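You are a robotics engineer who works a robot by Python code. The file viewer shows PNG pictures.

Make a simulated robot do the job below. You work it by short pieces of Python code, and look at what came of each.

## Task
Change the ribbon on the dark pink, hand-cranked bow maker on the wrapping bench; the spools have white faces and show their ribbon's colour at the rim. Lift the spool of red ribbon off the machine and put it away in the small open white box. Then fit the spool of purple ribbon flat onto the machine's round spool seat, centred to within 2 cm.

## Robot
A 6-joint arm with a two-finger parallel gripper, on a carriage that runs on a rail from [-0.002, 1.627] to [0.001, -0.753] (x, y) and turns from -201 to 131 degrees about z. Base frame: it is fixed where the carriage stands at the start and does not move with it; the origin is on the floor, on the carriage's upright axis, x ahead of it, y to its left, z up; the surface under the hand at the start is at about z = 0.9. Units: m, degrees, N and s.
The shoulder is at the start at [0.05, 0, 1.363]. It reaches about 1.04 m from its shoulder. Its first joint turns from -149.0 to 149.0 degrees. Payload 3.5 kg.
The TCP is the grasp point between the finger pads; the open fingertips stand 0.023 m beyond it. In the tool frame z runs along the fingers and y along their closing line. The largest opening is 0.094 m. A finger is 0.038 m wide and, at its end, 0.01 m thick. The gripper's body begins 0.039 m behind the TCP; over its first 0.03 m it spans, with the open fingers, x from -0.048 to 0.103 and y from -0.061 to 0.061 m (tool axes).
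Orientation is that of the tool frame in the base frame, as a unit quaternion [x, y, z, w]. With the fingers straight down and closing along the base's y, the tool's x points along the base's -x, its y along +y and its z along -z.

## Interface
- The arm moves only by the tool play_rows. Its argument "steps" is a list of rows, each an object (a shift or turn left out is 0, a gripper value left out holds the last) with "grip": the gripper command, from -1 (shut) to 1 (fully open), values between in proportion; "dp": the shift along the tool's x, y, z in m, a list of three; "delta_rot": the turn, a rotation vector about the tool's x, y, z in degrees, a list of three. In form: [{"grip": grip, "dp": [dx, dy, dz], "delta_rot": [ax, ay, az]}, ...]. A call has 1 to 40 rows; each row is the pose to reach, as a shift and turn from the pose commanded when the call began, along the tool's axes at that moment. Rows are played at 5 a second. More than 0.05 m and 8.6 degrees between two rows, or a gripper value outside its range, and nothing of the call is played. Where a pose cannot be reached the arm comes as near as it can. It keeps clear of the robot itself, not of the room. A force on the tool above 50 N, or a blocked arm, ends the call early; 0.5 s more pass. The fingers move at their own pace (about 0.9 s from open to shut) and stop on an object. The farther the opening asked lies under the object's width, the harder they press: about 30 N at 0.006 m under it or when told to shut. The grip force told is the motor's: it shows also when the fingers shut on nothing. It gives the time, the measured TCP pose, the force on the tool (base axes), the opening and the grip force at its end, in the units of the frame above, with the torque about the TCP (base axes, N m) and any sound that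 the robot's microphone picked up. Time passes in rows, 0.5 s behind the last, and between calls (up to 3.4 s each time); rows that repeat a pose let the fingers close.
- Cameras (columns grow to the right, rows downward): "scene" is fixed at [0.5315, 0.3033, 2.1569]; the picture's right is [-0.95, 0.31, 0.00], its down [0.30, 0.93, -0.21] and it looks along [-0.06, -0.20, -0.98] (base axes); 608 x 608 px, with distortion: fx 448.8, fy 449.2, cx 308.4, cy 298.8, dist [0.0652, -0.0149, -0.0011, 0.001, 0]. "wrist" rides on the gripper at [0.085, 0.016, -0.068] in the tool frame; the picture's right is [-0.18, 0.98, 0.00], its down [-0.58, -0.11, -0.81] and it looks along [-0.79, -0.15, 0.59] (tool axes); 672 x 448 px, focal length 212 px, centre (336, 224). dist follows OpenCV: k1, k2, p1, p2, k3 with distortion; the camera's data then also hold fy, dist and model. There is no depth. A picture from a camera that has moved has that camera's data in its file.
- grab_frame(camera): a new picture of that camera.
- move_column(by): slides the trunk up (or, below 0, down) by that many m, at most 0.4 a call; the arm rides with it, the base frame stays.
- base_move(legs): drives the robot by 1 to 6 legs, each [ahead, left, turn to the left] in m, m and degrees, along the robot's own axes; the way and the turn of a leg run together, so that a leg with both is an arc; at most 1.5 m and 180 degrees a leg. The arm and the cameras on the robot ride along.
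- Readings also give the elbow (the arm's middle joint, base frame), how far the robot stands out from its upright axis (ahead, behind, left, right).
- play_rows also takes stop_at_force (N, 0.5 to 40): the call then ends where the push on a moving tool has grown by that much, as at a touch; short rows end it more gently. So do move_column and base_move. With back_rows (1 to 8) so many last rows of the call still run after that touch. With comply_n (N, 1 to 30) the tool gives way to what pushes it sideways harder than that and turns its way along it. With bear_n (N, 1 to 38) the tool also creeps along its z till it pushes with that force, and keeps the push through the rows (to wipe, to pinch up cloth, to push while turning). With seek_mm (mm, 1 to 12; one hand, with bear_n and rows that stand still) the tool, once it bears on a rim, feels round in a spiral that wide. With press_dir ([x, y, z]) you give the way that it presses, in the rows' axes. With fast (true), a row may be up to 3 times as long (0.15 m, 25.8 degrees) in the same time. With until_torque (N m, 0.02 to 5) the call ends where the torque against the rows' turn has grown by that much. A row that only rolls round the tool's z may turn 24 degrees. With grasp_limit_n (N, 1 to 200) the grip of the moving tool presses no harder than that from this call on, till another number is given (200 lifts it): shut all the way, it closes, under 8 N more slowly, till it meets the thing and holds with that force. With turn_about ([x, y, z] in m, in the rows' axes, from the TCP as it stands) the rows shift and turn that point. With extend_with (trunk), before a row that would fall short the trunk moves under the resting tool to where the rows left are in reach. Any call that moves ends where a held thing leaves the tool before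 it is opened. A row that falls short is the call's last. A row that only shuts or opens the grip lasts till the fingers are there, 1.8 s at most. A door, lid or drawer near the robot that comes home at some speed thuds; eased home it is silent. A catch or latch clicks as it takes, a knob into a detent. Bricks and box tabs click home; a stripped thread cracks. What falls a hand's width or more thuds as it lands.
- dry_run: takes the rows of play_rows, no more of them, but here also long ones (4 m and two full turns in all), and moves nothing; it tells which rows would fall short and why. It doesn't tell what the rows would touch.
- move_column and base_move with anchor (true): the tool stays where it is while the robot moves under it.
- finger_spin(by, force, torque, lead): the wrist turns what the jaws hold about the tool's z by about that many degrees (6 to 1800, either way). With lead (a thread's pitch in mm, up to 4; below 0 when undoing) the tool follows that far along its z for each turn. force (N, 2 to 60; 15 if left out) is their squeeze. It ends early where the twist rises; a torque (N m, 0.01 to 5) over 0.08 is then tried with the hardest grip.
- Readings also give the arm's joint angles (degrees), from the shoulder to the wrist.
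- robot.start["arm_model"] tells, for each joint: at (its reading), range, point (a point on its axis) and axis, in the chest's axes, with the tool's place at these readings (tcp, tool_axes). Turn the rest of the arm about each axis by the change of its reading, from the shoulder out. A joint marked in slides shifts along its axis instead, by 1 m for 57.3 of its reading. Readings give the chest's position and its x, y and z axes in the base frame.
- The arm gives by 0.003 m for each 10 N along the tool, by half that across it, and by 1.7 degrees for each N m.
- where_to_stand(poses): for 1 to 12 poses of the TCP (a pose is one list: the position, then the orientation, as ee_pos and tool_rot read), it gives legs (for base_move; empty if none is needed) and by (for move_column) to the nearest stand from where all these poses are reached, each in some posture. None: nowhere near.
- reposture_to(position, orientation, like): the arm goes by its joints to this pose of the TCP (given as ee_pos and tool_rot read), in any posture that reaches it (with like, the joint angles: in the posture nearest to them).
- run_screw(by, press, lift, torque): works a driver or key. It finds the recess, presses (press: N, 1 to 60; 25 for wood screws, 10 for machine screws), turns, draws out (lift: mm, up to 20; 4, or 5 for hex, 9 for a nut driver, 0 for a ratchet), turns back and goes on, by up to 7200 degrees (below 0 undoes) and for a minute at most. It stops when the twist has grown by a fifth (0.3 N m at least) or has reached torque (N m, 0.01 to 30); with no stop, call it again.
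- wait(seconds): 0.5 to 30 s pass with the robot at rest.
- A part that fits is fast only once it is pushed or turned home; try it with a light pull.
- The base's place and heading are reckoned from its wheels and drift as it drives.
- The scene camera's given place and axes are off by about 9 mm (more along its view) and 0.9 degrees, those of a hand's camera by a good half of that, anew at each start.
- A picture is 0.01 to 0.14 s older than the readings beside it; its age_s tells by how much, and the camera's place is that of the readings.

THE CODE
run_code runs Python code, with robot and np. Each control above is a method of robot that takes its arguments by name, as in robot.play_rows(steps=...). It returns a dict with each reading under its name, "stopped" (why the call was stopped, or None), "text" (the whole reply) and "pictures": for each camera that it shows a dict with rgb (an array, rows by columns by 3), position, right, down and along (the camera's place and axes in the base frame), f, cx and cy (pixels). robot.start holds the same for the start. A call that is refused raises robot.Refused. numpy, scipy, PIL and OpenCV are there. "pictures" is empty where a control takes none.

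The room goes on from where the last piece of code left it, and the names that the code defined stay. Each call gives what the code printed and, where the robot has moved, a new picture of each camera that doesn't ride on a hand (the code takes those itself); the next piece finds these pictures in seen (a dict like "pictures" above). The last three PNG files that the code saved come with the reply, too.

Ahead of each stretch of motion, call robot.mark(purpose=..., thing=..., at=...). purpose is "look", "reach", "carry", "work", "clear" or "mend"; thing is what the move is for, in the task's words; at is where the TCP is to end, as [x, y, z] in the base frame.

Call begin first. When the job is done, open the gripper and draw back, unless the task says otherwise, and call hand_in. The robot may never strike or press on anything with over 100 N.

Request:
begin()

```text
The code runs in /workdir/runs/start0.
clock: 0.0
ee_pos: [0.5586, -0.0818, 1.1913]
tool_rot: [0.001, 1.0, 0.001, 0.0]
wrist_force: [-0.4, 0.7, -0.6]
moment: [0.01, 0.03, -0.01]
width: 0.094
gripper_force: 0.1
joint angles: [9.2, 0.0, 3.3, 3.3, 0.0, -90.0, -9.2]
elbow: [0.4617, -0.0657, 1.3643]
trunk travel left (down, up): [-0.888, 0.082]
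robot x, y, heading: [-0.0013, 0.0018, -0.2]
stands out: [0.607, 0.287, 1.837, 0.963]
chest position: [-0.0012, -0.0006, 1.3637]
chest axes: [[1.0, 0.0, 0.0], [0.0, 1.0, 0.0], [0.0, 0.0, 1.0]]
at 0 s; pictures: scene
```

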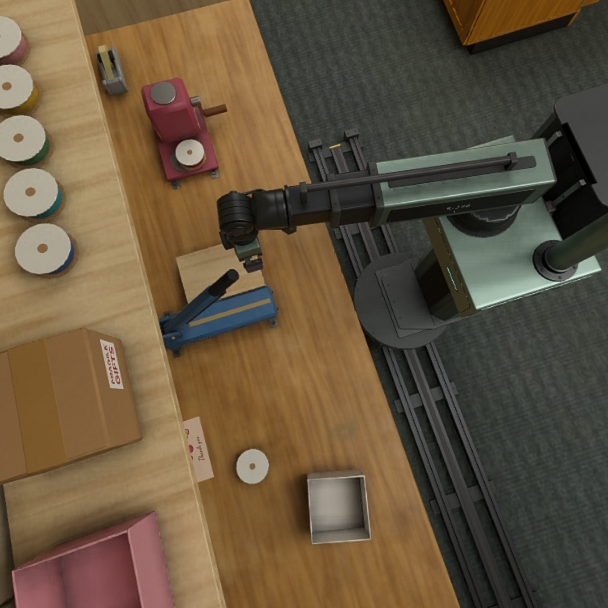

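```python
import numpy as np, cv2, json
from PIL import Image
def show(d, depth=0):
    for k,v in d.items():
        if isinstance(v,dict):
            print(' '*depth+k+':'); show(v,depth+2)
        elif isinstance(v,np.ndarray) and v.size>30: print(' '*depth+k, v.shape)
        else: print(' '*depth+k, v)
show(robot.start)
s=robot.grab_frame(camera='scene')
w=robot.grab_frame(camera='wrist')
show(w)
Image.fromarray(s['pictures']['scene']['rgb']).resize((1216,1216),Image.LANCZOS).save('scene.png')
Image.fromarray(w['pictures']['wrist']['rgb']).resize((1344,896),Image.LANCZOS).save('wrist.png')
```

```text
stopped None
text clock: 0.0
ee_pos: [0.5586, -0.0818, 1.1913]
tool_rot: [0.001, 1.0, 0.001, 0.0]
wrist_force: [-0.4, 0.7, -0.6]
moment: [0.01, 0.03, -0.01]
width: 0.094
gripper_force: 0.1
joint angles: [9.2, 0.0, 3.3, 3.3, 0.0, -90.0, -9.2]
elbow: [0.4617, -0.0657, 1.3643]
trunk travel left (down, up): [-0.888, 0.082]
robot x, y, heading: [-0.0013, 0.0018, -0.2]
stands out: [0.607, 0.287, 1.837, 0.963]
chest position: [-0.0012, -0.0006, 1.3637]
chest axes: [[1.0, 0.0, 0.0], [0.0, 1.0, 0.0], [0.0, 0.0, 1.0]]
clock 0.0
ee_pos [0.5586, -0.0818, 1.1913]
tool_rot [0.001, 1.0, 0.001, 0.0]
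wrist_force [-0.4, 0.7, -0.6]
moment [0.01, 0.03, -0.01]
width 0.094
gripper_force 0.1
joint angles [9.2, 0.0, 3.3, 3.3, 0.0, -90.0, -9.2]
elbow [0.4617, -0.0657, 1.3643]
trunk travel left (down, up) [-0.888, 0.082]
robot x, y, heading [-0.0013, 0.0018, -0.2]
stands out [0.607, 0.287, 1.837, 0.963]
chest position [-0.0012, -0.0006, 1.3637]
chest axes [[1.0, 0.0, 0.0], [0.0, 1.0, 0.0], [0.0, 0.0, 1.0]]
pictures:
  scene:
    position [0.5315 0.3033 2.1569]
    right [-0.9508  0.3099  0.    ]
    down [ 0.303   0.9297 -0.2093]
    along [-0.0649 -0.199  -0.9779]
    f 448.8
    cx 308.4
    cy 298.8
    fy 449.2
    dist [ 0.0652 -0.0149 -0.0011  0.001   0.    ]
    model radial
    age_s 0.103
    rgb (608, 608, 3)
  wrist:
    position [ 0.4718 -0.0662  1.2596]
    right [ 1.848e-01  9.828e-01 -4.000e-04]
    down [ 0.5826 -0.1092  0.8054]
    along [ 0.7915 -0.149  -0.5928]
    f 212.3
    cx 336.0
    cy 224.0
    age_s 0.041
    rgb (448, 672, 3)
arm_model:
  at [9.2, 0.0, 3.34, 3.29, 0.0, -90.0, -9.2]
  range [[-147.0, 147.0], [0.0, 0.0], [0.0, 14.0], [0.0, 14.0], [-164.0, 164.0], [-115.0, 115.0], [-172.0, 172.0]]
  point [[0.05, 0.0, -0.11], [0.05, 0.0, 0.0], [0.3839, -0.0541, 0.0], [0.4603, -0.0664, 0.0], [0.4603, -0.0664, 0.0], [0.559, -0.0824, 0.0], [0.559, -0.0824, -0.065]]
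  axis [[0.0, 0.0, -1.0], [0.0, 0.0, 0.0], [0.9872, -0.1598, 0.0], [0.9872, -0.1598, 0.0], [0.9872, -0.1598, 0.0], [-0.1598, -0.9871, 0.0001], [0.0, -0.0001, -1.0]]
  slides [False, False, True, True, False, False, False]
  tcp [0.559, -0.0824, -0.172]
  tool_axes [[-1.0, 0.0, 0.0], [0.0, 1.0, -0.0001], [0.0, -0.0001, -1.0]]
stopped None
text taken
taken 
pictures:
  wrist:
    position [ 0.4718 -0.0662  1.2596]
    right [ 1.848e-01  9.828e-01 -4.000e-04]
    down [ 0.5826 -0.1092  0.8054]
    along [ 0.7915 -0.149  -0.5928]
    f 212.3
    cx 336.0
    cy 224.0
    age_s 0.041
    rgb (448, 672, 3)
at 0 s; pictures: scene.png, wrist.png
```

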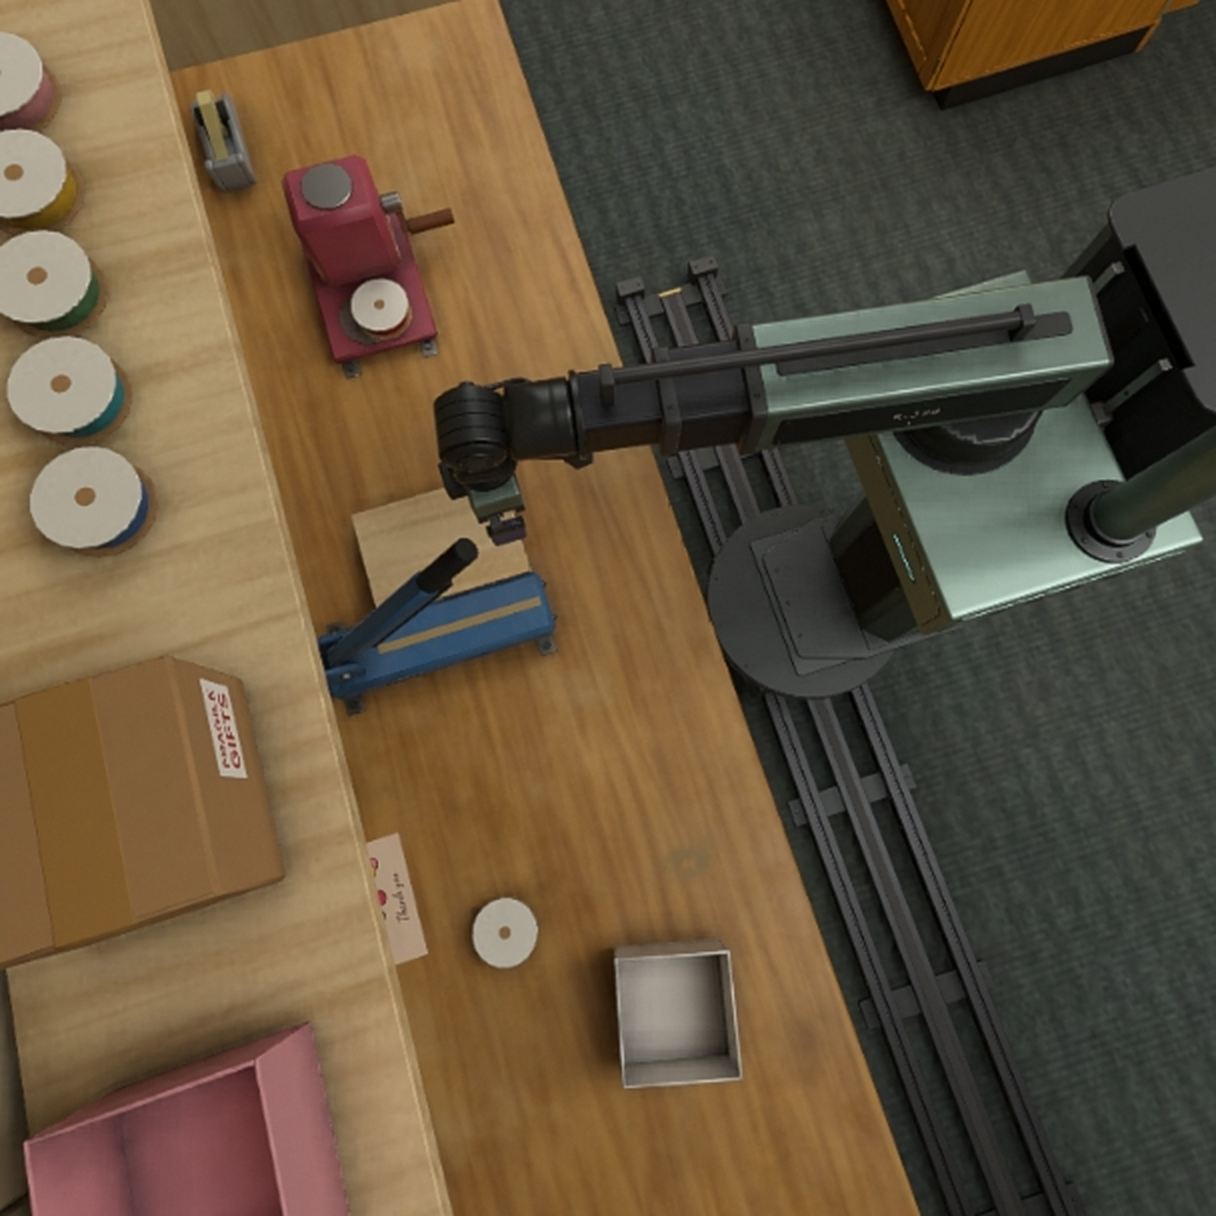

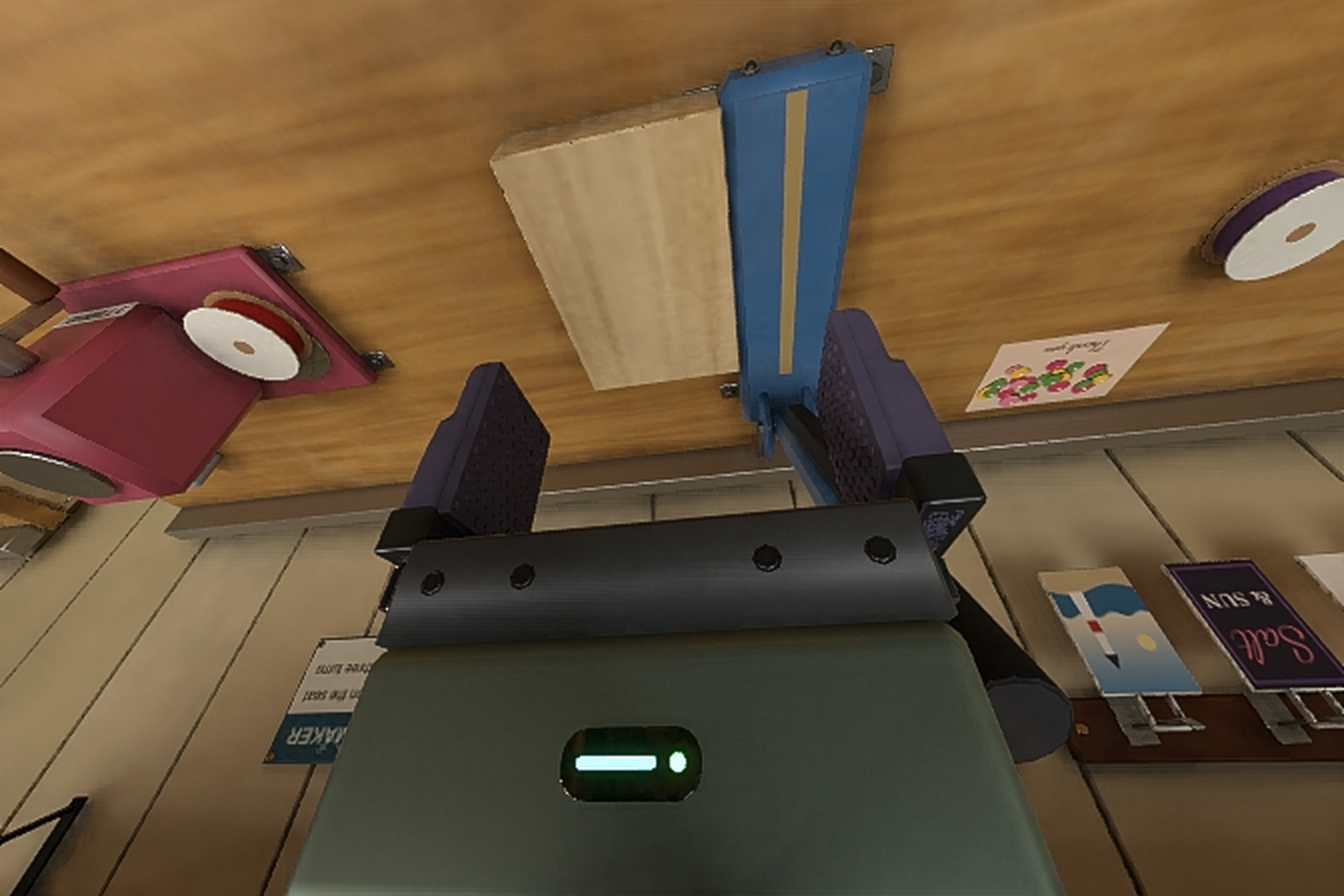

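```python
S0=s['pictures']['scene']; W0=w['pictures']['wrist']
def crop(p,x0,y0,x1,y1,k,name=None,grid=0):
    im=Image.fromarray(p['rgb'][y0:y1,x0:x1]).resize(((x1-x0)*k,(y1-y0)*k),Image.BICUBIC)
    if name: im.save(name)
    return im
crop(S0,130,65,250,205,8,'a.png')
crop(S0,220,430,390,560,7,'b.png')
crop(W0,0,100,210,270,6,'c.png')
```

```text
at 0 s; pictures: a.png, b.png, c.png
```

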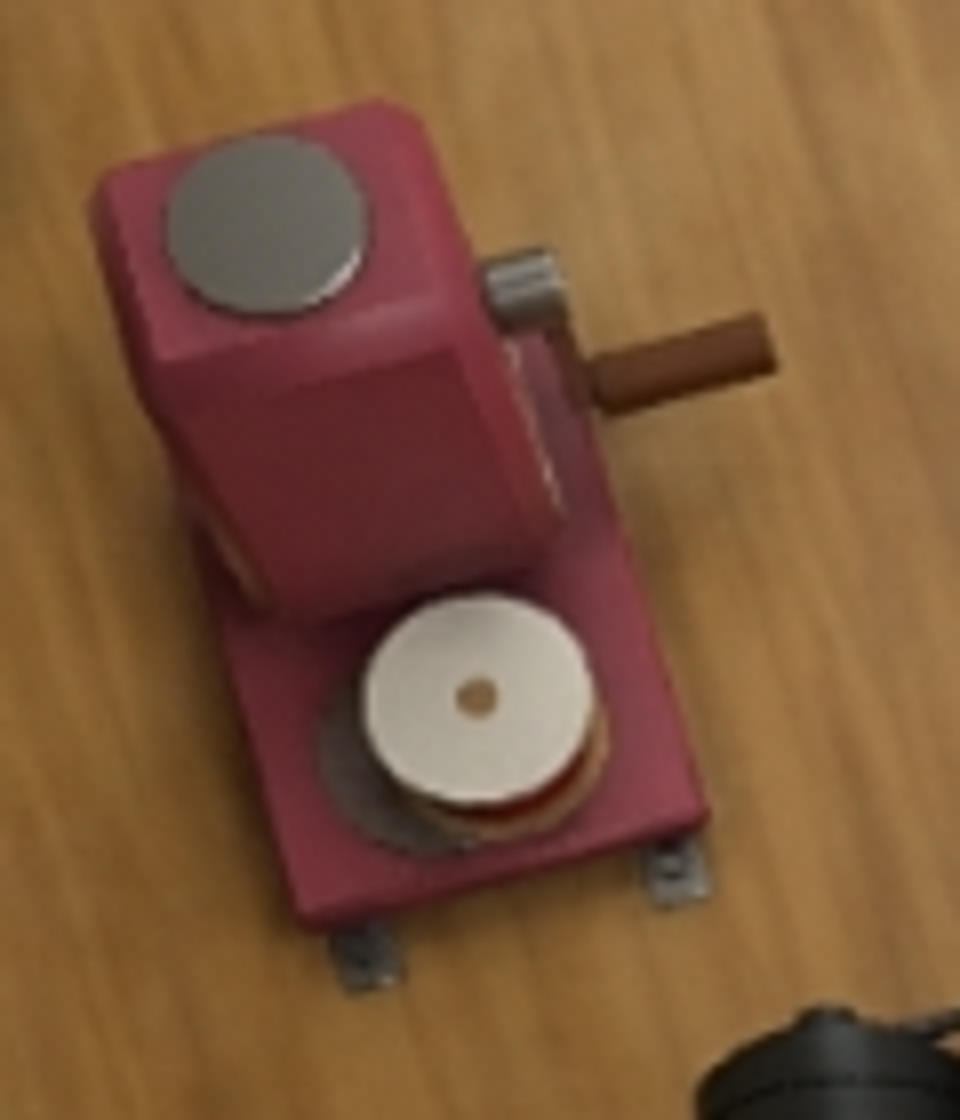

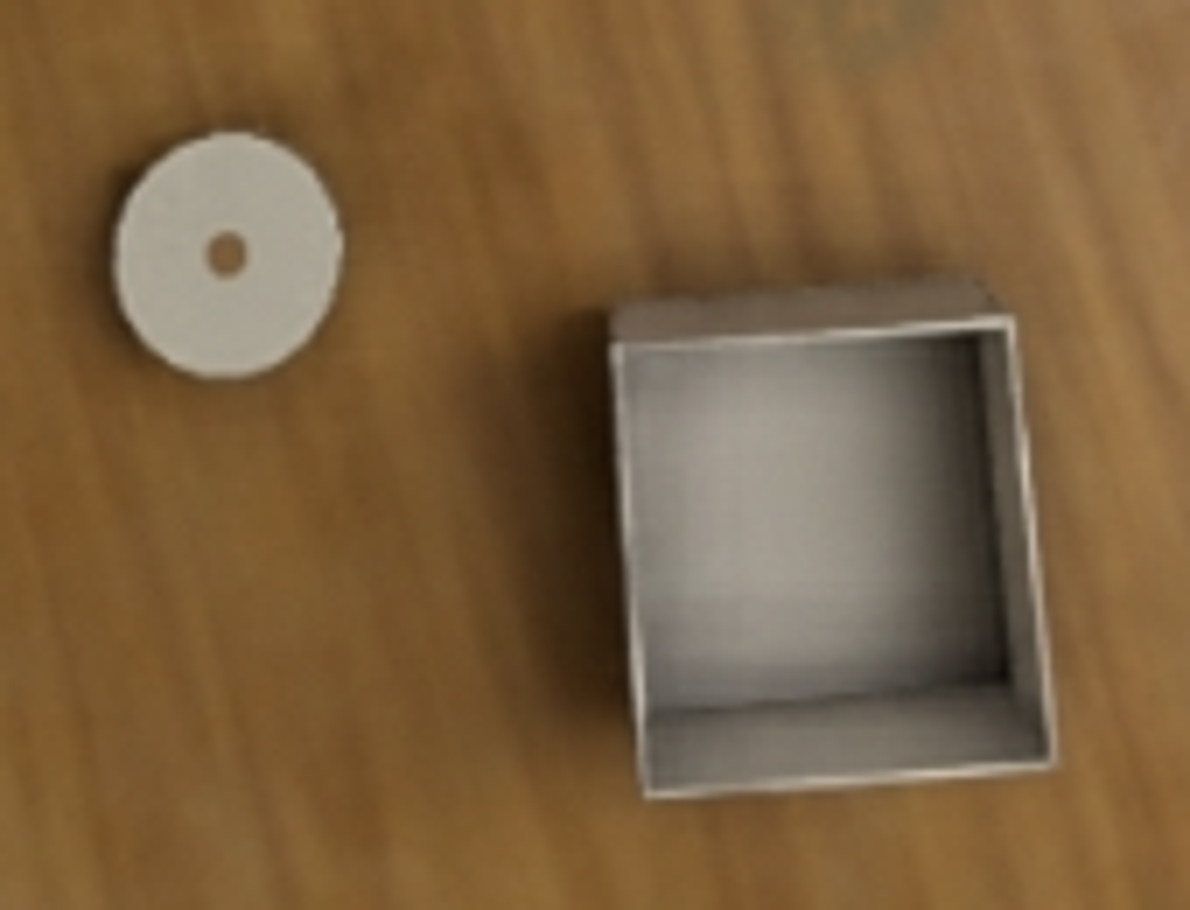

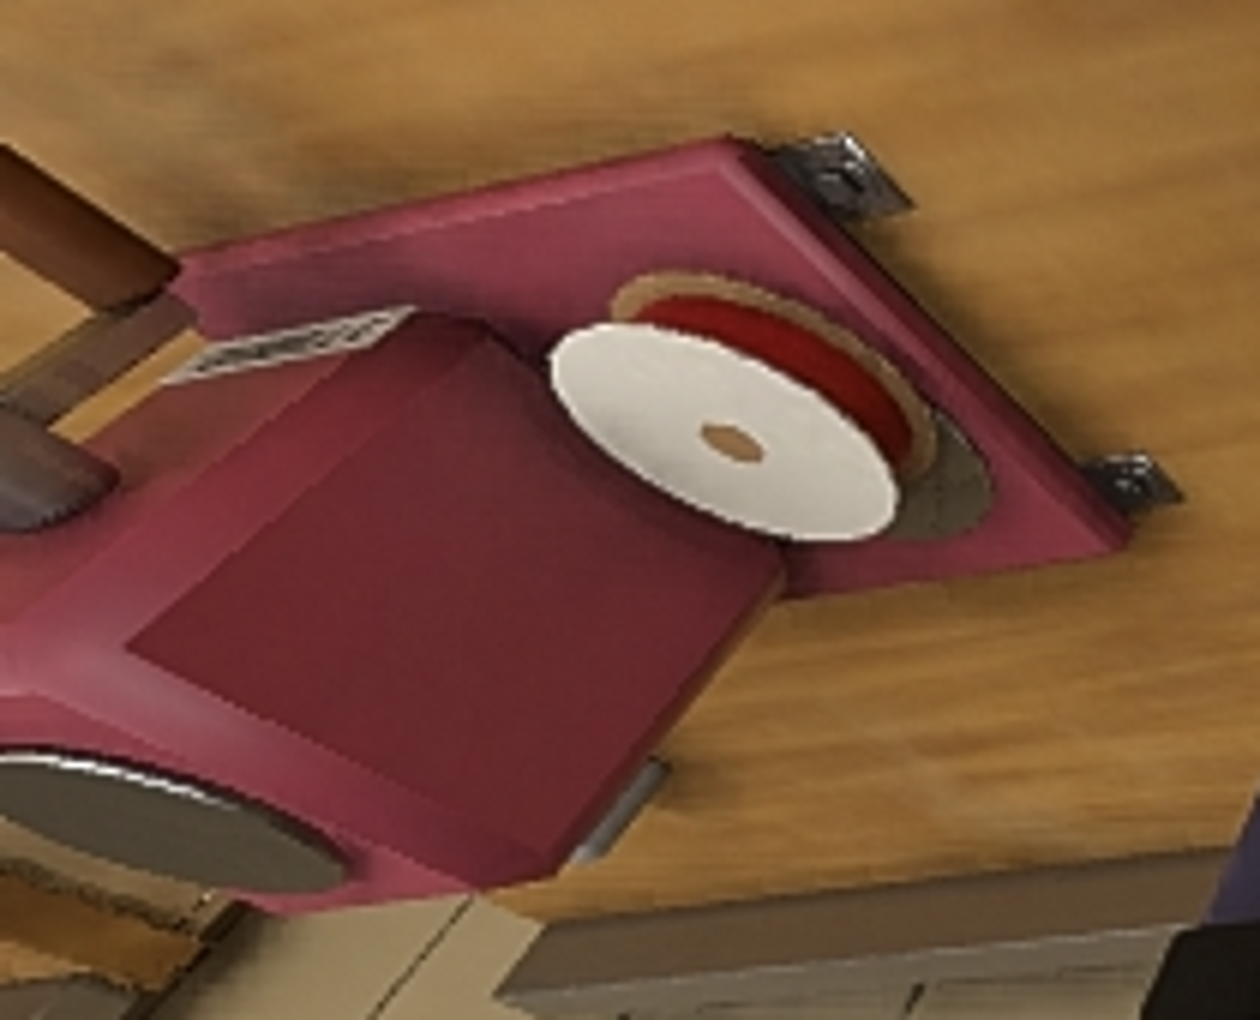

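```python
from scipy.spatial.transform import Rotation as Rot
from scipy.optimize import least_squares
np.set_printoptions(precision=4,suppress=True)
def K(p): return np.array([[p['f'],0,p['cx']],[0,p.get('fy',p['f']),p['cy']],[0,0,1.]])
def D(p): return np.array(p.get('dist',np.zeros(5)),float)
def Rc(p): return np.array([p['right'],p['down'],p['along']],float).T
def ray(p,u,v):
    x=cv2.undistortPoints(np.array([[[u,v]]],float),K(p),D(p))[0,0]
    d=Rc(p)@np.array([x[0],x[1],1]); return np.array(p['position'],float),d/np.linalg.norm(d)
def onz(p,u,v,z):
    o,d=ray(p,u,v); return o+d*(z-o[2])/d[2]
def proj(p,X):
    X=np.atleast_2d(X); c=(X-np.array(p['position']))@Rc(p)
    return cv2.projectPoints(c,np.zeros(3),np.zeros(3),K(p),D(p))[0][:,0]
def tri(*obs):
    A=np.zeros((3,3));b=np.zeros(3);rs=[]
    for p,u,v in obs:
        o,d=ray(p,u,v);M=np.eye(3)-np.outer(d,d);A+=M;b+=M@o;rs.append((o,M))
    X=np.linalg.solve(A,b); return X,[round(float(np.linalg.norm(M@(X-o))),4) for o,M in rs]
def cs(x,y,x0,y0,k): return (x0+x/k-.5,y0+y/k-.5)
A=lambda x,y:(S0,*cs(x,y,130,65,8)); B=lambda x,y:(S0,*cs(x,y,220,430,7)); C=lambda x,y:(W0,*cs(x,y,0,100,6))
Wb=lambda x,y:(W0,*cs(x,y,0,0,2)); Sb=lambda x,y:(S0,*cs(x,y,0,0,2))
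print('red ctr',tri(A(477,698),C(732,443)))
print('purple ctr',tri(B(227,254),Wb(1300,232)))
print('bolt1',tri(A(675,868),C(843,178)))
print('bolt2',tri(A(364,958),C(1130,482)))
print('base corner',tri(A(705,815),C(728,145)))
print('base corner2',tri(A(305,920),C(1125,545)))
print('housing',tri(A(455,347),C(128,648)))
print('board corner',tri(Sb(353,514),Wb(596,389)))
print('card',tri(Sb(398,834),Wb(1001,344)),tri(Sb(427,954),Wb(1169,323)))
print('blue bolt',tri(Sb(547,647),Wb(880,72)))
print('handle end',tri(Sb(464,550),Wb(1030,715)))
for n,pt in dict(box1=B(615,345),box2=B(1012,320),box3=B(1054,765),box4=B(646,796)).items():
    print(n,[onz(*pt,z) for z in (0.96,0.98)])
for n,pt in dict(b1=B(612,305),b2=B(985,280),b3=B(1008,682),b4=B(645,712)).items():
    print(n,[onz(*pt,z) for z in (0.9,)])
```

```text
red ctr (array([ 0.6383, -0.4487,  0.9865]), [0.0066, 0.0066])
purple ctr (array([0.7378, 0.4246, 0.8986]), [0.0097, 0.0097])
bolt1 (array([ 0.5915, -0.3829,  0.9555]), [0.0063, 0.0063])
bolt2 (array([ 0.7078, -0.4006,  0.9352]), [0.0118, 0.0118])
base corner (array([ 0.5755, -0.3926,  0.9655]), [0.0055, 0.0055])
base corner2 (array([ 0.7237, -0.4135,  0.9458]), [0.0099, 0.0099])
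housing (array([ 0.6059, -0.5123,  1.0761]), [0.0025, 0.0025])
board corner (array([ 0.7661, -0.188 ,  0.9476]), [0.0146, 0.0146])
card (array([0.8478, 0.2539, 0.8701]), [0.0136, 0.0136]) (array([0.849 , 0.4181, 0.8723]), [0.0115, 0.0115])
blue bolt (array([0.5753, 0.0703, 0.8544]), [0.0102, 0.0102])
handle end (array([0.6125, 0.0094, 1.2468]), [0.0098, 0.0098])
box1 [array([0.5967, 0.4946, 0.96  ]), array([0.5956, 0.4914, 0.98  ])]
box2 [array([0.4596, 0.5301, 0.96  ]), array([0.4608, 0.5263, 0.98  ])]
box3 [array([0.4943, 0.668 , 0.96  ]), array([0.4949, 0.6619, 0.98  ])]
box4 [array([0.631 , 0.6341, 0.96  ]), array([0.6293, 0.6285, 0.98  ])]
b1 [array([0.5967, 0.4906, 0.9   ])]
b2 [array([0.4609, 0.5253, 0.9   ])]
b3 [array([0.499 , 0.6558, 0.9   ])]
b4 [array([0.6278, 0.6247, 0.9   ])]
at 0 s; pictures: none, as the robot has not moved
```

```python
def Rtool(yaw,tilt=0):
    # yaw: direction of tool +x in the base (deg); tilt>0: hand leans toward tool +x
    x=np.array([np.cos(np.radians(yaw)),np.sin(np.radians(yaw)),0]); z=np.array([0,0,-1.]); y=np.cross(z,x)
    return Rot.from_matrix(np.array([x,y,z]).T)*Rot.from_rotvec([0,-np.radians(tilt),0])
cur=dict(p=np.array(robot.start['ee_pos']),R=Rot.from_quat(robot.start['tool_rot']))
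def row(p,R,g=None):
    r=dict(dp=[float(v) for v in cur['R'].inv().apply(np.array(p)-cur['p'])],delta_rot=[float(v) for v in np.degrees((cur['R'].inv()*R).as_rotvec())])
    if g is not None: r['grip']=float(g)
    return r
print(Rtool(90,20).as_matrix())
for P,R in [([0.5586,-0.0818,1.17],Rtool(180)),([0.5586,-0.0818,1.14],Rtool(180)),([0.5586,-0.0818,1.0],Rtool(180)),([0.64,-0.46,1.19],Rtool(95)),([0.64,-0.46,0.95],Rtool(95))]:
    print(P, robot.dry_run(steps=[row(P,R)])['text'])
print(robot.where_to_stand(poses=[[0.64,-0.46,0.95,*Rtool(95).as_quat()]])['text'])
crop(W0,200,0,480,260,5,'a.png')
crop(W0,440,40,672,400,4,'b.png')
crop(S0,150,180,300,370,7,'c.png')
```

```text
[[ 0.      1.      0.    ]
 [ 0.9397  0.     -0.342 ]
 [-0.342   0.     -0.9397]]
[0.5586, -0.0818, 1.17] would fall short: row 1 (row 1: the arm can't take that pose from this posture; short by 0.021 m and 0.0 degrees; no clear posture reaches the last pose from here; with extend_with the robot looks for a place from which the rows are in reach)
[0.5586, -0.0818, 1.14] would fall short: row 1 (row 1: the arm can't take that pose from this posture; short by 0.051 m and 0.0 degrees; the last pose is in reach with the trunk moved by -0.05 m; with extend_with the robot looks for a place from which the rows are in reach)
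[0.5586, -0.0818, 1.0] would fall short: row 1 (row 1: the arm can't take that pose from this posture; short by 0.191 m and 0.0 degrees; no clear posture reaches the last pose from here; with extend_with the robot looks for a place from which the rows are in reach)
[0.64, -0.46, 1.19] every row is in reach
[0.64, -0.46, 0.95] would fall short: row 1 (row 1: the arm can't take that pose from this posture; short by 0.454 m and 84.0 degrees; no clear posture reaches the last pose from here; with extend_with the robot looks for a place from which the rows are in reach)
legs: None
by: None
at 0 s; pictures: scene, a.png, b.png, c.png
```

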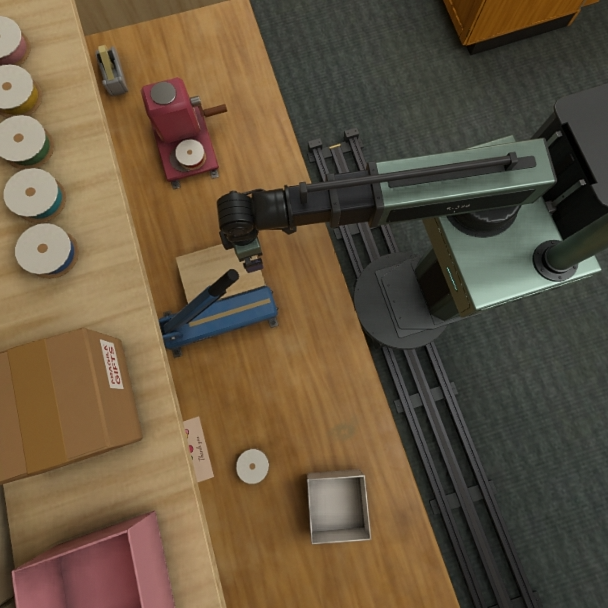

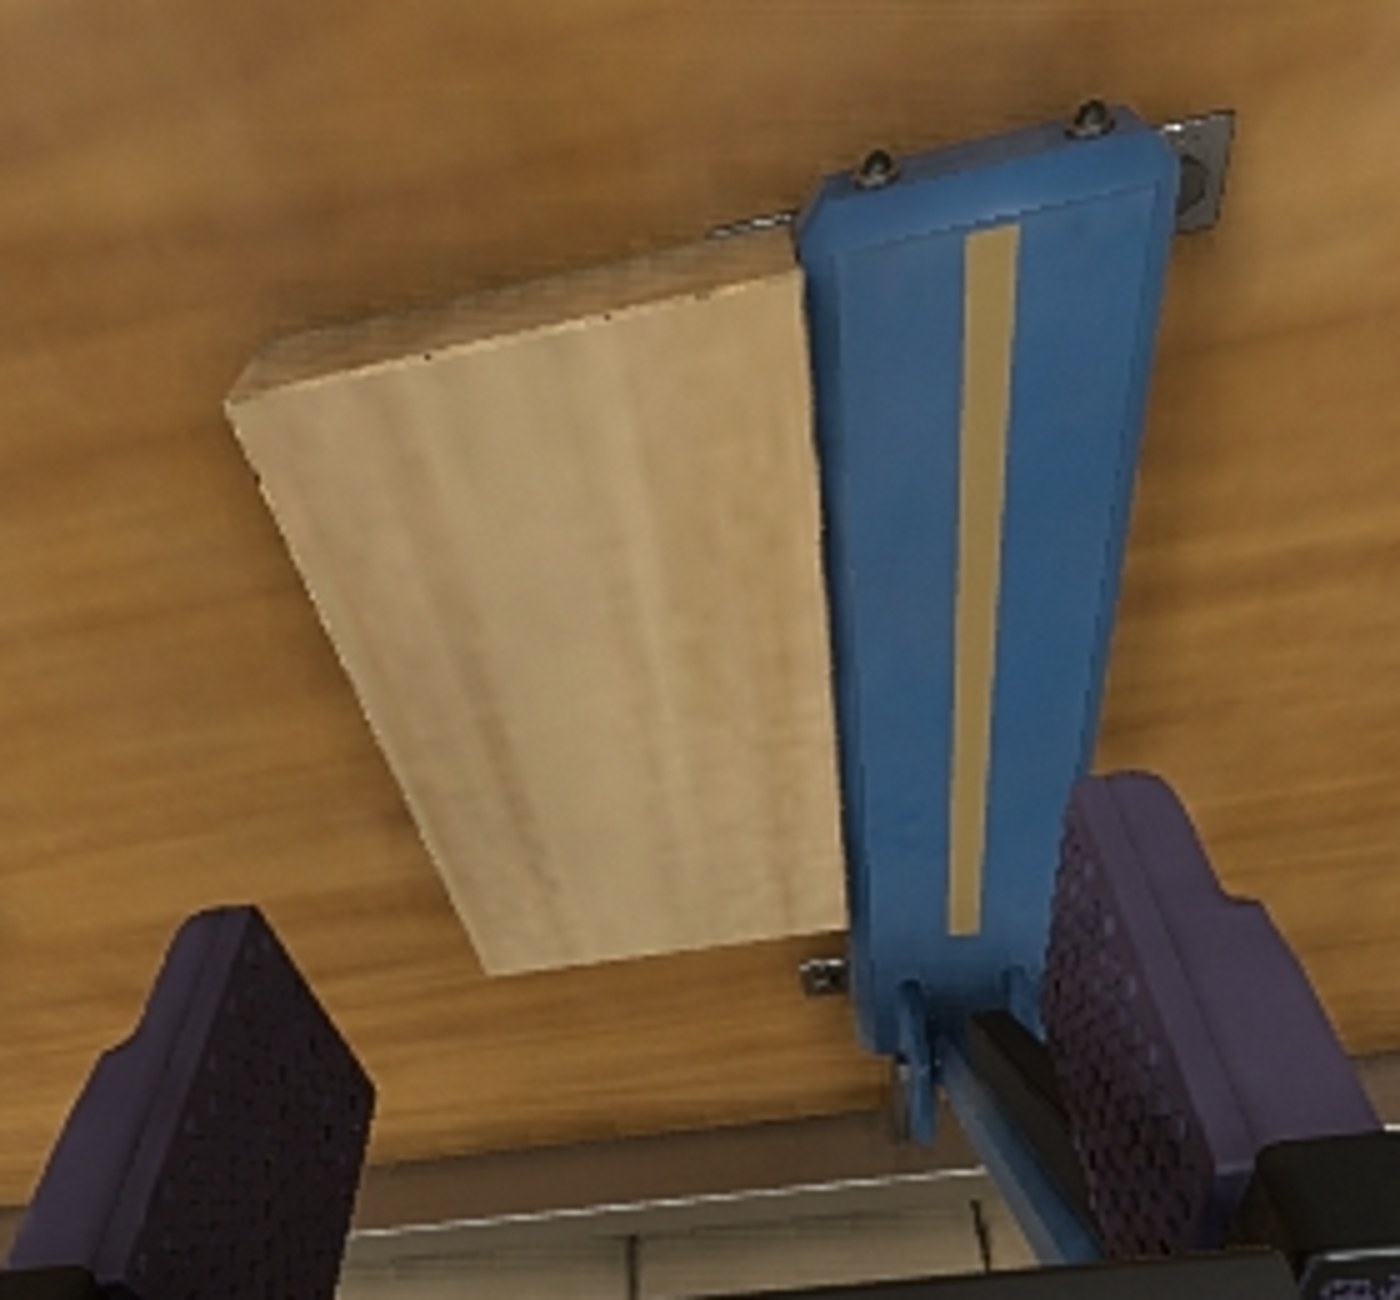

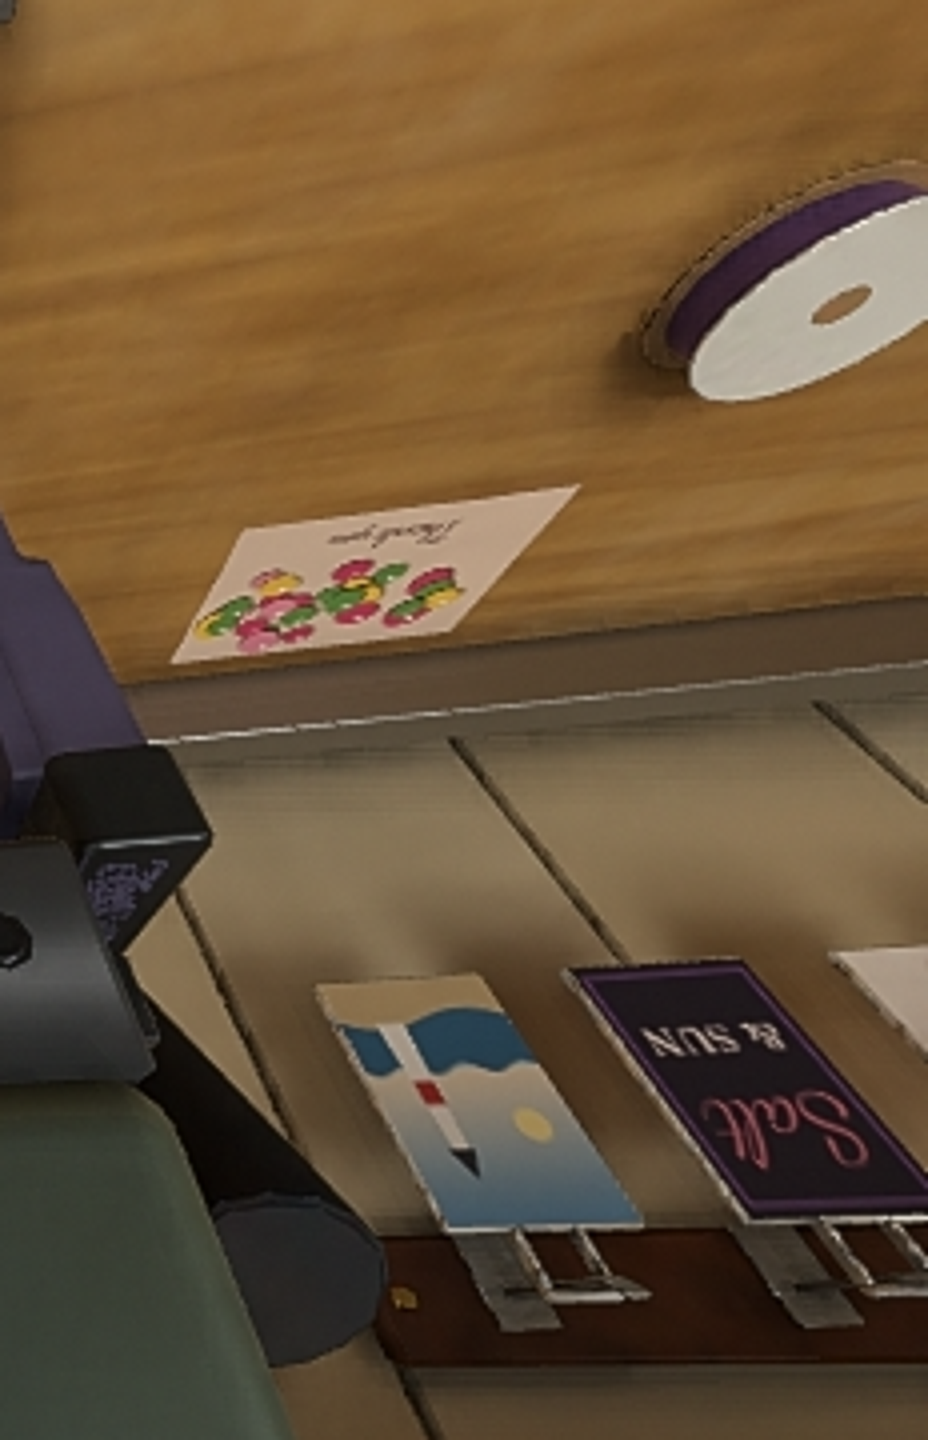

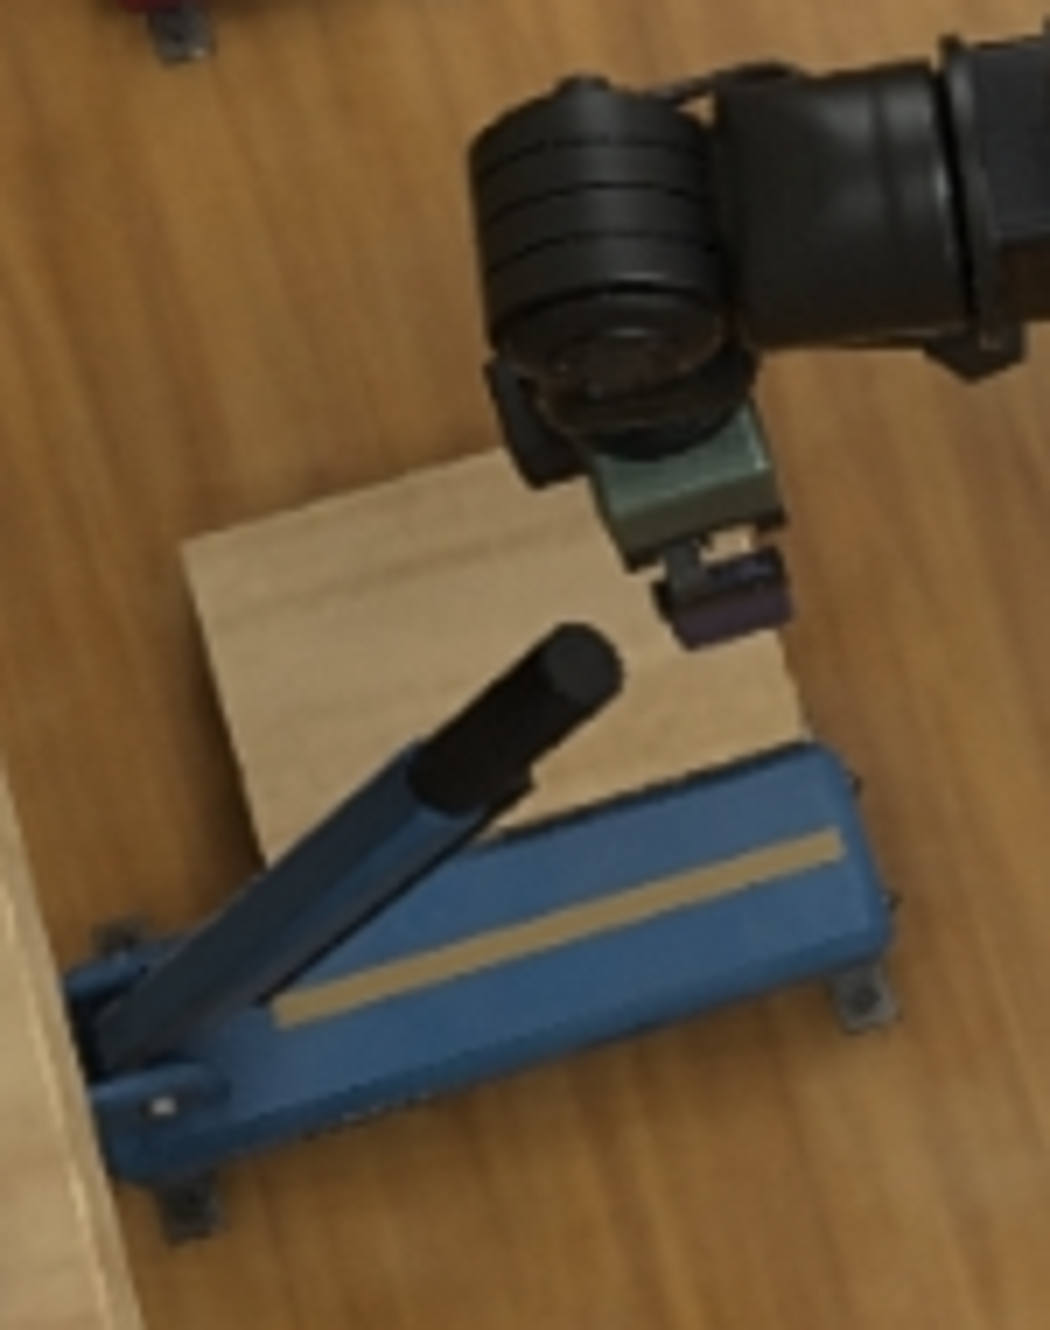

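```python
for z in (0.9413,0.9913,0.9663):
    print(z,robot.where_to_stand(poses=[[0.64,-0.46,z,*Rtool(95).as_quat()]])['text'])
E=lambda x,y:(W0,*cs(x,y,200,0,5)); F=lambda x,y:(W0,*cs(x,y,440,40,4)); G=lambda x,y:(S0,*cs(x,y,150,180,7))
W0['tool']=(np.array(robot.start['ee_pos']),Rot.from_quat(robot.start['tool_rot'])); 
feat={
 'red':[A(477,698),C(732,443)],
 'purple':[B(227,254),F(841,304)],
 'bolt1':[A(675,868),C(843,178)],
 'bolt2':[A(364,958),C(1130,482)],
 'hous':[A(455,347),C(128,648)],
 'board':[G(181,543),E(488,974)],
 'card1':[Sb(398,834),F(246,529)],
 'card2':[Sb(427,954),F(581,485)],
 'bbolt':[G(865,1000),E(1188,185)],
 'bbolt2':[G(122,938),E(822,975)],
 'strip1':[G(840,841),E(992,230)],
 'strip2':[G(277,1013),E(964,935)],
 'handle':[G(580,668),F(292,1280)],
}
zpri={'card1':0.0005,'card2':0.0005,'bolt1':0.004,'bolt2':0.004,'bbolt':0.004,'bbolt2':0.004}
def adj(p,x):
    q=dict(p)
    if 'tool' in p:
        Rt=p['tool'][1]; dR=Rt*Rot.from_rotvec(x[9:12])*Rt.inv(); q['position']=np.array(p['position'])+Rt.apply(x[6:9])
    else:
        dR=Rot.from_rotvec(x[3:6]); q['position']=np.array(p['position'])+x[0:3]
    for k in('right','down','along'): q[k]=dR.apply(np.array(p[k]))
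    return q
def ba(feat,zpri,extra=None,verbose=True):
    names=list(feat); x0=np.concatenate([np.zeros(12),[0.9]]+[tri(*feat[n])[0] for n in names])
    def res(x):
        r=[x[0:3]/0.007,x[3:6]/np.radians(0.6),x[6:9]/0.004,x[9:12]/np.radians(0.35),[(x[12]-0.9)/0.01]]
        cache={}
        for i,n in enumerate(names):
            X=x[13+3*i:16+3*i]
            for p,u,v in feat[n]:
                if id(p) not in cache: cache[id(p)]=adj(p,x)
                r.append((proj(cache[id(p)],X)[0]-[u,v])/0.6)
            if n in zpri: r.append([(X[2]-x[12]-zpri[n])/0.002])
        if extra: r.append(extra(x))
        return np.concatenate(r)
    o=least_squares(res,x0,loss='soft_l1',f_scale=2,x_scale=0.01)
    x=o.x; sd=np.sqrt(np.diag(np.linalg.inv(o.jac.T@o.jac)))
    pts={n:x[13+3*i:16+3*i] for i,n in enumerate(names)}
    if verbose:
        print('cost',o.cost,'scene',x[0:3],np.degrees(x[3:6]),'wrist',x[6:9],np.degrees(x[9:12]),'bench',x[12],sd[12])
        for i,n in enumerate(names): print(n,pts[n],sd[13+3*i:16+3*i],[np.round(proj(adj(p,x),pts[n])[0]-[u,v],1).tolist() for p,u,v in feat[n]])
    return x[:13],pts
cal,pts=ba(feat,zpri)
Pt,Rt=W0['tool']
for sx in (-1,1):
  for sy in (-1,1):
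    print(sx,sy,(proj(adj(W0,cal),Pt+Rt.apply([sx*0.019,sy*0.047,0.023]))[0]+.5-[200,0])*5,(proj(W0,Pt+Rt.apply([sx*0.019,sy*0.047,0.023]))[0]+.5-[200,0])*5, (proj(adj(S0,cal),Pt+Rt.apply([sx*0.019,sy*0.057,0.023]))[0]+.5-[150,180])*7)
```

```text
0.9413 legs: None
by: None
0.9913 legs: [[0.0002, -0.1489, 0.0]]
by: -0.2
0.9663 legs: None
by: None
cost 3.9383381105517126 scene [ 0.0016 -0.0023 -0.0005] [-1.2153 -0.2715  0.0609] wrist [ 0.0005  0.0008 -0.0012] [-0.1509 -0.0579 -0.0115] bench 0.8931878837360719 0.005651987264617306
red [ 0.6568 -0.5081  0.948 ] [0.0053 0.0077 0.0063] [[0.1, -0.1], [0.1, 0.0]]
purple [0.7326 0.3982 0.9202] [0.0054 0.0057 0.0057] [[0.1, 0.0], [-0.0, 0.0]]
bolt1 [ 0.6093 -0.449   0.8969] [0.005  0.007  0.0059] [[-0.0, 0.3], [-0.1, 0.1]]
bolt2 [ 0.7303 -0.4514  0.8972] [0.0055 0.007  0.0059] [[0.2, -0.6], [0.3, -0.0]]
hous [ 0.6196 -0.5668  1.0542] [0.0051 0.0074 0.0052] [[-0.2, 0.2], [-0.1, -0.0]]
board [ 0.7799 -0.2074  0.939 ] [0.0055 0.0052 0.0063] [[-0.0, -0.1], [0.1, -0.0]]
card1 [0.8402 0.2345 0.8935] [0.0057 0.0052 0.0058] [[-0.1, -0.1], [0.1, -0.0]]
card2 [0.8409 0.3936 0.8937] [0.0059 0.0059 0.0058] [[0.2, 0.1], [-0.1, 0.1]]
bbolt [0.5732 0.0512 0.8976] [0.0044 0.0044 0.0058] [[-0.2, 0.2], [-0.1, -0.1]]
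bbolt2 [ 0.8523 -0.0673  0.8969] [0.0057 0.005  0.0059] [[0.2, 0.2], [-0.1, 0.2]]
strip1 [ 0.5623 -0.006   0.9368] [0.0044 0.0043 0.0066] [[-0.1, -0.0], [0.0, -0.0]]
strip2 [ 0.7915 -0.0075  0.9421] [0.0053 0.0046 0.0059] [[-0.2, -0.2], [0.1, -0.1]]
handle [ 0.6129 -0.0011  1.2526] [0.004  0.0038 0.0037] [[0.1, 0.1], [-0.0, 0.0]]
-1 -1 [ 375.739  1081.3899] [ 379.9688 1085.0706] [614.0762 331.2527]
-1 1 [1073.5055  996.7479] [1084.7259 1001.4242] [709.543  642.2591]
1 -1 [235.2907 872.337 ] [239.2336 874.6615] [722.9274 298.4066]
1 1 [1115.711   735.6424] [1130.5715  738.1038] [820.5871 607.9033]
at 0 s; pictures: scene
```

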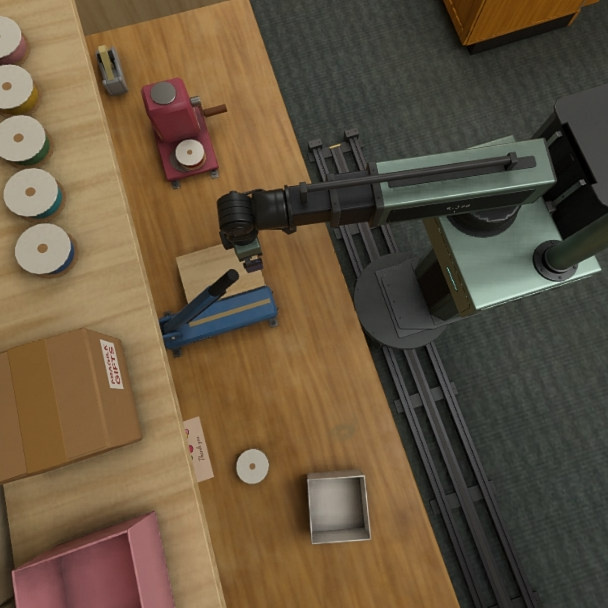

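```python
from scipy.ndimage import map_coordinates
def fitcirc(P):
    P=np.asarray(P)[:,:2]; c=P.mean(0)
    o=least_squares(lambda x:np.linalg.norm(P-x[:2],axis=1)-x[2],[*c,0.04],loss='soft_l1',f_scale=0.0005,x_scale=0.01)
    return o.x,np.std(o.fun)
def rim(p,c,z,r0=0.03,r1=0.05,angs=None,ch=2):
    img=p['rgb'][...,ch].astype(float); out=[]; uv=[]
    for a in (np.radians(np.arange(0,360,6)) if angs is None else np.radians(angs)):
        rr=np.linspace(r0,r1,101); X=np.c_[c[0]+rr*np.cos(a),c[1]+rr*np.sin(a),np.full(101,z)]
        q=proj(p,X)
        if q.min()<1 or q[:,0].max()>img.shape[1]-2 or q[:,1].max()>img.shape[0]-2: continue
        v=map_coordinates(img,[q[:,1],q[:,0]],order=3,mode='nearest'); g=np.gradient(v); i=np.argmin(g)
        out.append(X[i]); uv.append(q[i])
    return np.array(out),np.array(uv)
Sa=adj(S0,cal); Wa=adj(W0,cal)
for n in('red','purple'):
    for p in(Sa,Wa):
        print(n,fitcirc(rim(p,pts[n],pts[n][2])[0]))
Aa=lambda x,y:(Sa,*cs(x,y,130,65,8)); Ca=lambda x,y:(Wa,*cs(x,y,0,100,6)); Ba=lambda x,y:(Sa,*cs(x,y,220,430,7)); Ga=lambda x,y:(Sa,*cs(x,y,150,180,7))
print('bottom flange',[ (z,fitcirc([onz(*Ca(x,y),z) for x,y in[(612,305),(650,274),(750,282),(830,320),(900,378),(935,440)]])) for z in(0.915,0.92,0.925)])
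print('seat',fitcirc([onz(*Aa(x,y),0.92) for x,y in[(355,675),(328,705),(317,750),(335,805),(385,845),(440,857),(490,848)]]))
print('plate corners',[onz(*Aa(x,y),0.915) for x,y in[(703,808),(302,915),(545,335)]])
print('housing top',[onz(*Aa(x,y),1.075) for x,y in[(160,360),(437,290),(105,175),(385,100)]], onz(*Aa(267,224),1.08))
print('crank',[onz(*Aa(x,y),0.96) for x,y in[(770,345),(600,385)]])
for z in(0.96,0.97,0.98): print('box',z,[onz(*Ba(x,y),z) for x,y in[(615,345),(1012,320),(1054,765),(646,796)]])
print('box floor',[onz(*Ba(x,y),0.895) for x,y in[(612,305),(985,280),(1008,682),(645,712)]])
print('black box on hand',[(z,onz(*Ga(x,y),z)) for z in(1.25,1.28,1.31) for x,y in[(487,365),(530,487)]])
print('wrist',[(onz(*Ga(x,y),1.364)) for x,y in[(472,160),(490,330),(585,80),(640,430)]])
print('shelf edge',[(z,onz(Sa,75,0,z),onz(Sa,225,607,z)) for z in(1.4,1.5,1.6)])
print('bench edge',onz(Sa,250,0,0.895),onz(Sa,458,607,0.895))
for P in([0.6,-0.3,0.8913],[0.6,-0.3,0.9413],[0.6,-0.3,0.9913],[0.65,-0.5,1.0913],[0.65,-0.5,1.1913],[0.73,0.4,0.9913]):
    print(P,robot.where_to_stand(poses=[[*P,*Rtool(90).as_quat()]])['text'])
```

```text
red (array([ 0.6568, -0.5074,  0.0422]), np.float64(0.000534838724253311))
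red (array([ 0.6565, -0.5074,  0.0426]), np.float64(0.0007208723063610021))
purple (array([0.7326, 0.3983, 0.0418]), np.float64(0.0003366939760604531))
purple (array([0.7324, 0.399 , 0.0428]), np.float64(0.0006476773706374806))
bottom flange [(0.915, (array([ 0.6584, -0.5142,  0.0415]), np.float64(0.0005840856728290669))), (0.92, (array([ 0.6557, -0.5077,  0.0409]), np.float64(0.0005754501281401885))), (0.925, (array([ 0.6529, -0.5012,  0.0403]), np.float64(0.0005668183372978453)))]
seat (array([ 0.6772, -0.5119,  0.0466]), np.float64(0.0007551276859536904))
plate corners [array([ 0.5911, -0.4595,  0.915 ]), array([ 0.7461, -0.4632,  0.915 ]), array([ 0.595 , -0.6711,  0.915 ])]
housing top [array([ 0.713 , -0.5758,  1.075 ]), array([ 0.6174, -0.5734,  1.075 ]), array([ 0.7134, -0.6496,  1.075 ]), array([ 0.6153, -0.6491,  1.075 ])] [ 0.6652 -0.6108  1.08  ]
crank [array([ 0.5137, -0.6061,  0.96  ]), array([ 0.5788, -0.6095,  0.96  ])]
box 0.96 [array([0.6036, 0.4664, 0.96  ]), array([0.467 , 0.5014, 0.96  ]), array([0.5015, 0.6378, 0.96  ]), array([0.6374, 0.6047, 0.96  ])]
box 0.97 [array([0.603, 0.465, 0.97 ]), array([0.4675, 0.4997, 0.97  ]), array([0.5017, 0.635 , 0.97  ]), array([0.6365, 0.6021, 0.97  ])]
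box 0.98 [array([0.6024, 0.4636, 0.98  ]), array([0.4681, 0.498 , 0.98  ]), array([0.502 , 0.6322, 0.98  ]), array([0.6357, 0.5996, 0.98  ])]
box floor [array([0.6042, 0.4618, 0.895 ]), array([0.4683, 0.4962, 0.895 ]), array([0.5063, 0.626 , 0.895 ]), array([0.635 , 0.5954, 0.895 ])]
black box on hand [(1.25, array([ 0.6138, -0.1038,  1.25  ])), (1.25, array([ 0.612 , -0.0619,  1.25  ])), (1.28, array([ 0.6112, -0.0904,  1.28  ])), (1.28, array([ 0.6094, -0.0499,  1.28  ])), (1.31, array([ 0.6085, -0.077 ,  1.31  ])), (1.31, array([ 0.6068, -0.0379,  1.31  ]))]
wrist [array([ 0.5916, -0.111 ,  1.364 ]), array([ 0.6002, -0.0623,  1.364 ]), array([ 0.556 , -0.1241,  1.364 ]), array([ 0.5699, -0.0226,  1.364 ])]
shelf edge [(1.4, array([ 0.7386, -0.5891,  1.4   ]), array([0.7454, 0.5321, 1.4   ])), (1.5, array([ 0.7114, -0.4714,  1.5   ]), array([0.7174, 0.5015, 1.5   ])), (1.6, array([ 0.6843, -0.3538,  1.6   ]), array([0.6893, 0.471 , 1.6   ]))]
bench edge [ 0.3263 -1.0111  0.895 ] [0.3485 0.8559 0.895 ]
[0.6, -0.3, 0.8913] legs: []
by: -0.3
[0.6, -0.3, 0.9413] legs: None
by: None
[0.6, -0.3, 0.9913] legs: []
by: -0.2
[0.65, -0.5, 1.0913] legs: [[0.0002, -0.1504, 0.0]]
by: -0.1
[0.65, -0.5, 1.1913] legs: [[0.0002, -0.1504, 0.0]]
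by: 0.0
[0.73, 0.4, 0.9913] legs: [[-0.0003, 0.3011, 0.0]]
by: -0.2
at 0 s; pictures: scene
```

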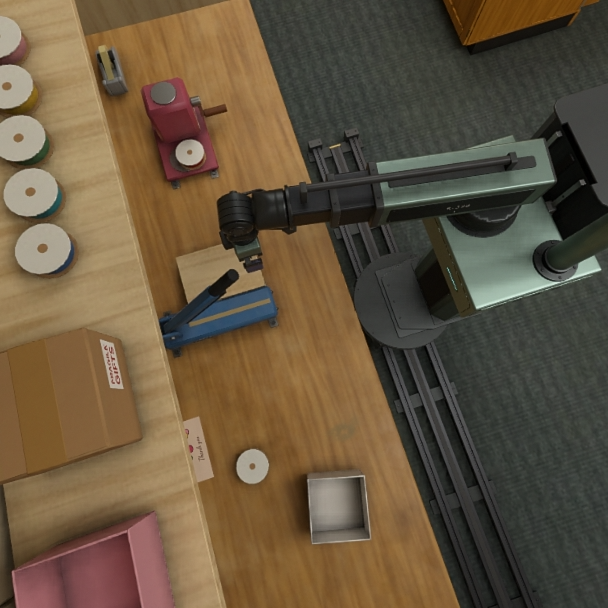

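```python
for P,t in(([0.657,-0.507,1.1913],0),([0.677,-0.512,1.1913],0),([0.733,0.398,1.1913],0),([0.552,0.55,1.1913],0),([0.47,0,1.1913],0),([0.45,0,1.1913],0)):
    print(P,robot.dry_run(steps=[row(P,Rtool(90,t))])['text'])
fr=[robot.grab_frame(camera='scene')['pictures']['scene']['rgb'].astype(float) for i in range(6)]
print(np.std(fr,0).mean())
Sm=dict(S0); Sm['rgb']=np.mean(fr,0).round().astype(np.uint8)
im=np.array(crop(Sm,298,462,380,552,14)).astype(float)
Image.fromarray(np.clip((im/255)**0.8*300,0,255).astype(np.uint8)).save('a.png')
```

```text
[0.657, -0.507, 1.1913] every row is in reach
[0.677, -0.512, 1.1913] every row is in reach
[0.733, 0.398, 1.1913] every row is in reach
[0.552, 0.55, 1.1913] every row is in reach
[0.47, 0, 1.1913] every row is in reach
[0.45, 0, 1.1913] would fall short: row 1 (row 1: joint 2, 3 at its end (1 is at the shoulder); short by 0.008 m and 5.0 degrees; no clear posture reaches the last pose from here; with extend_with the robot looks for a place from which the rows are in reach)
0.6630612957799115
at 0 s; pictures: scene, a.png
```

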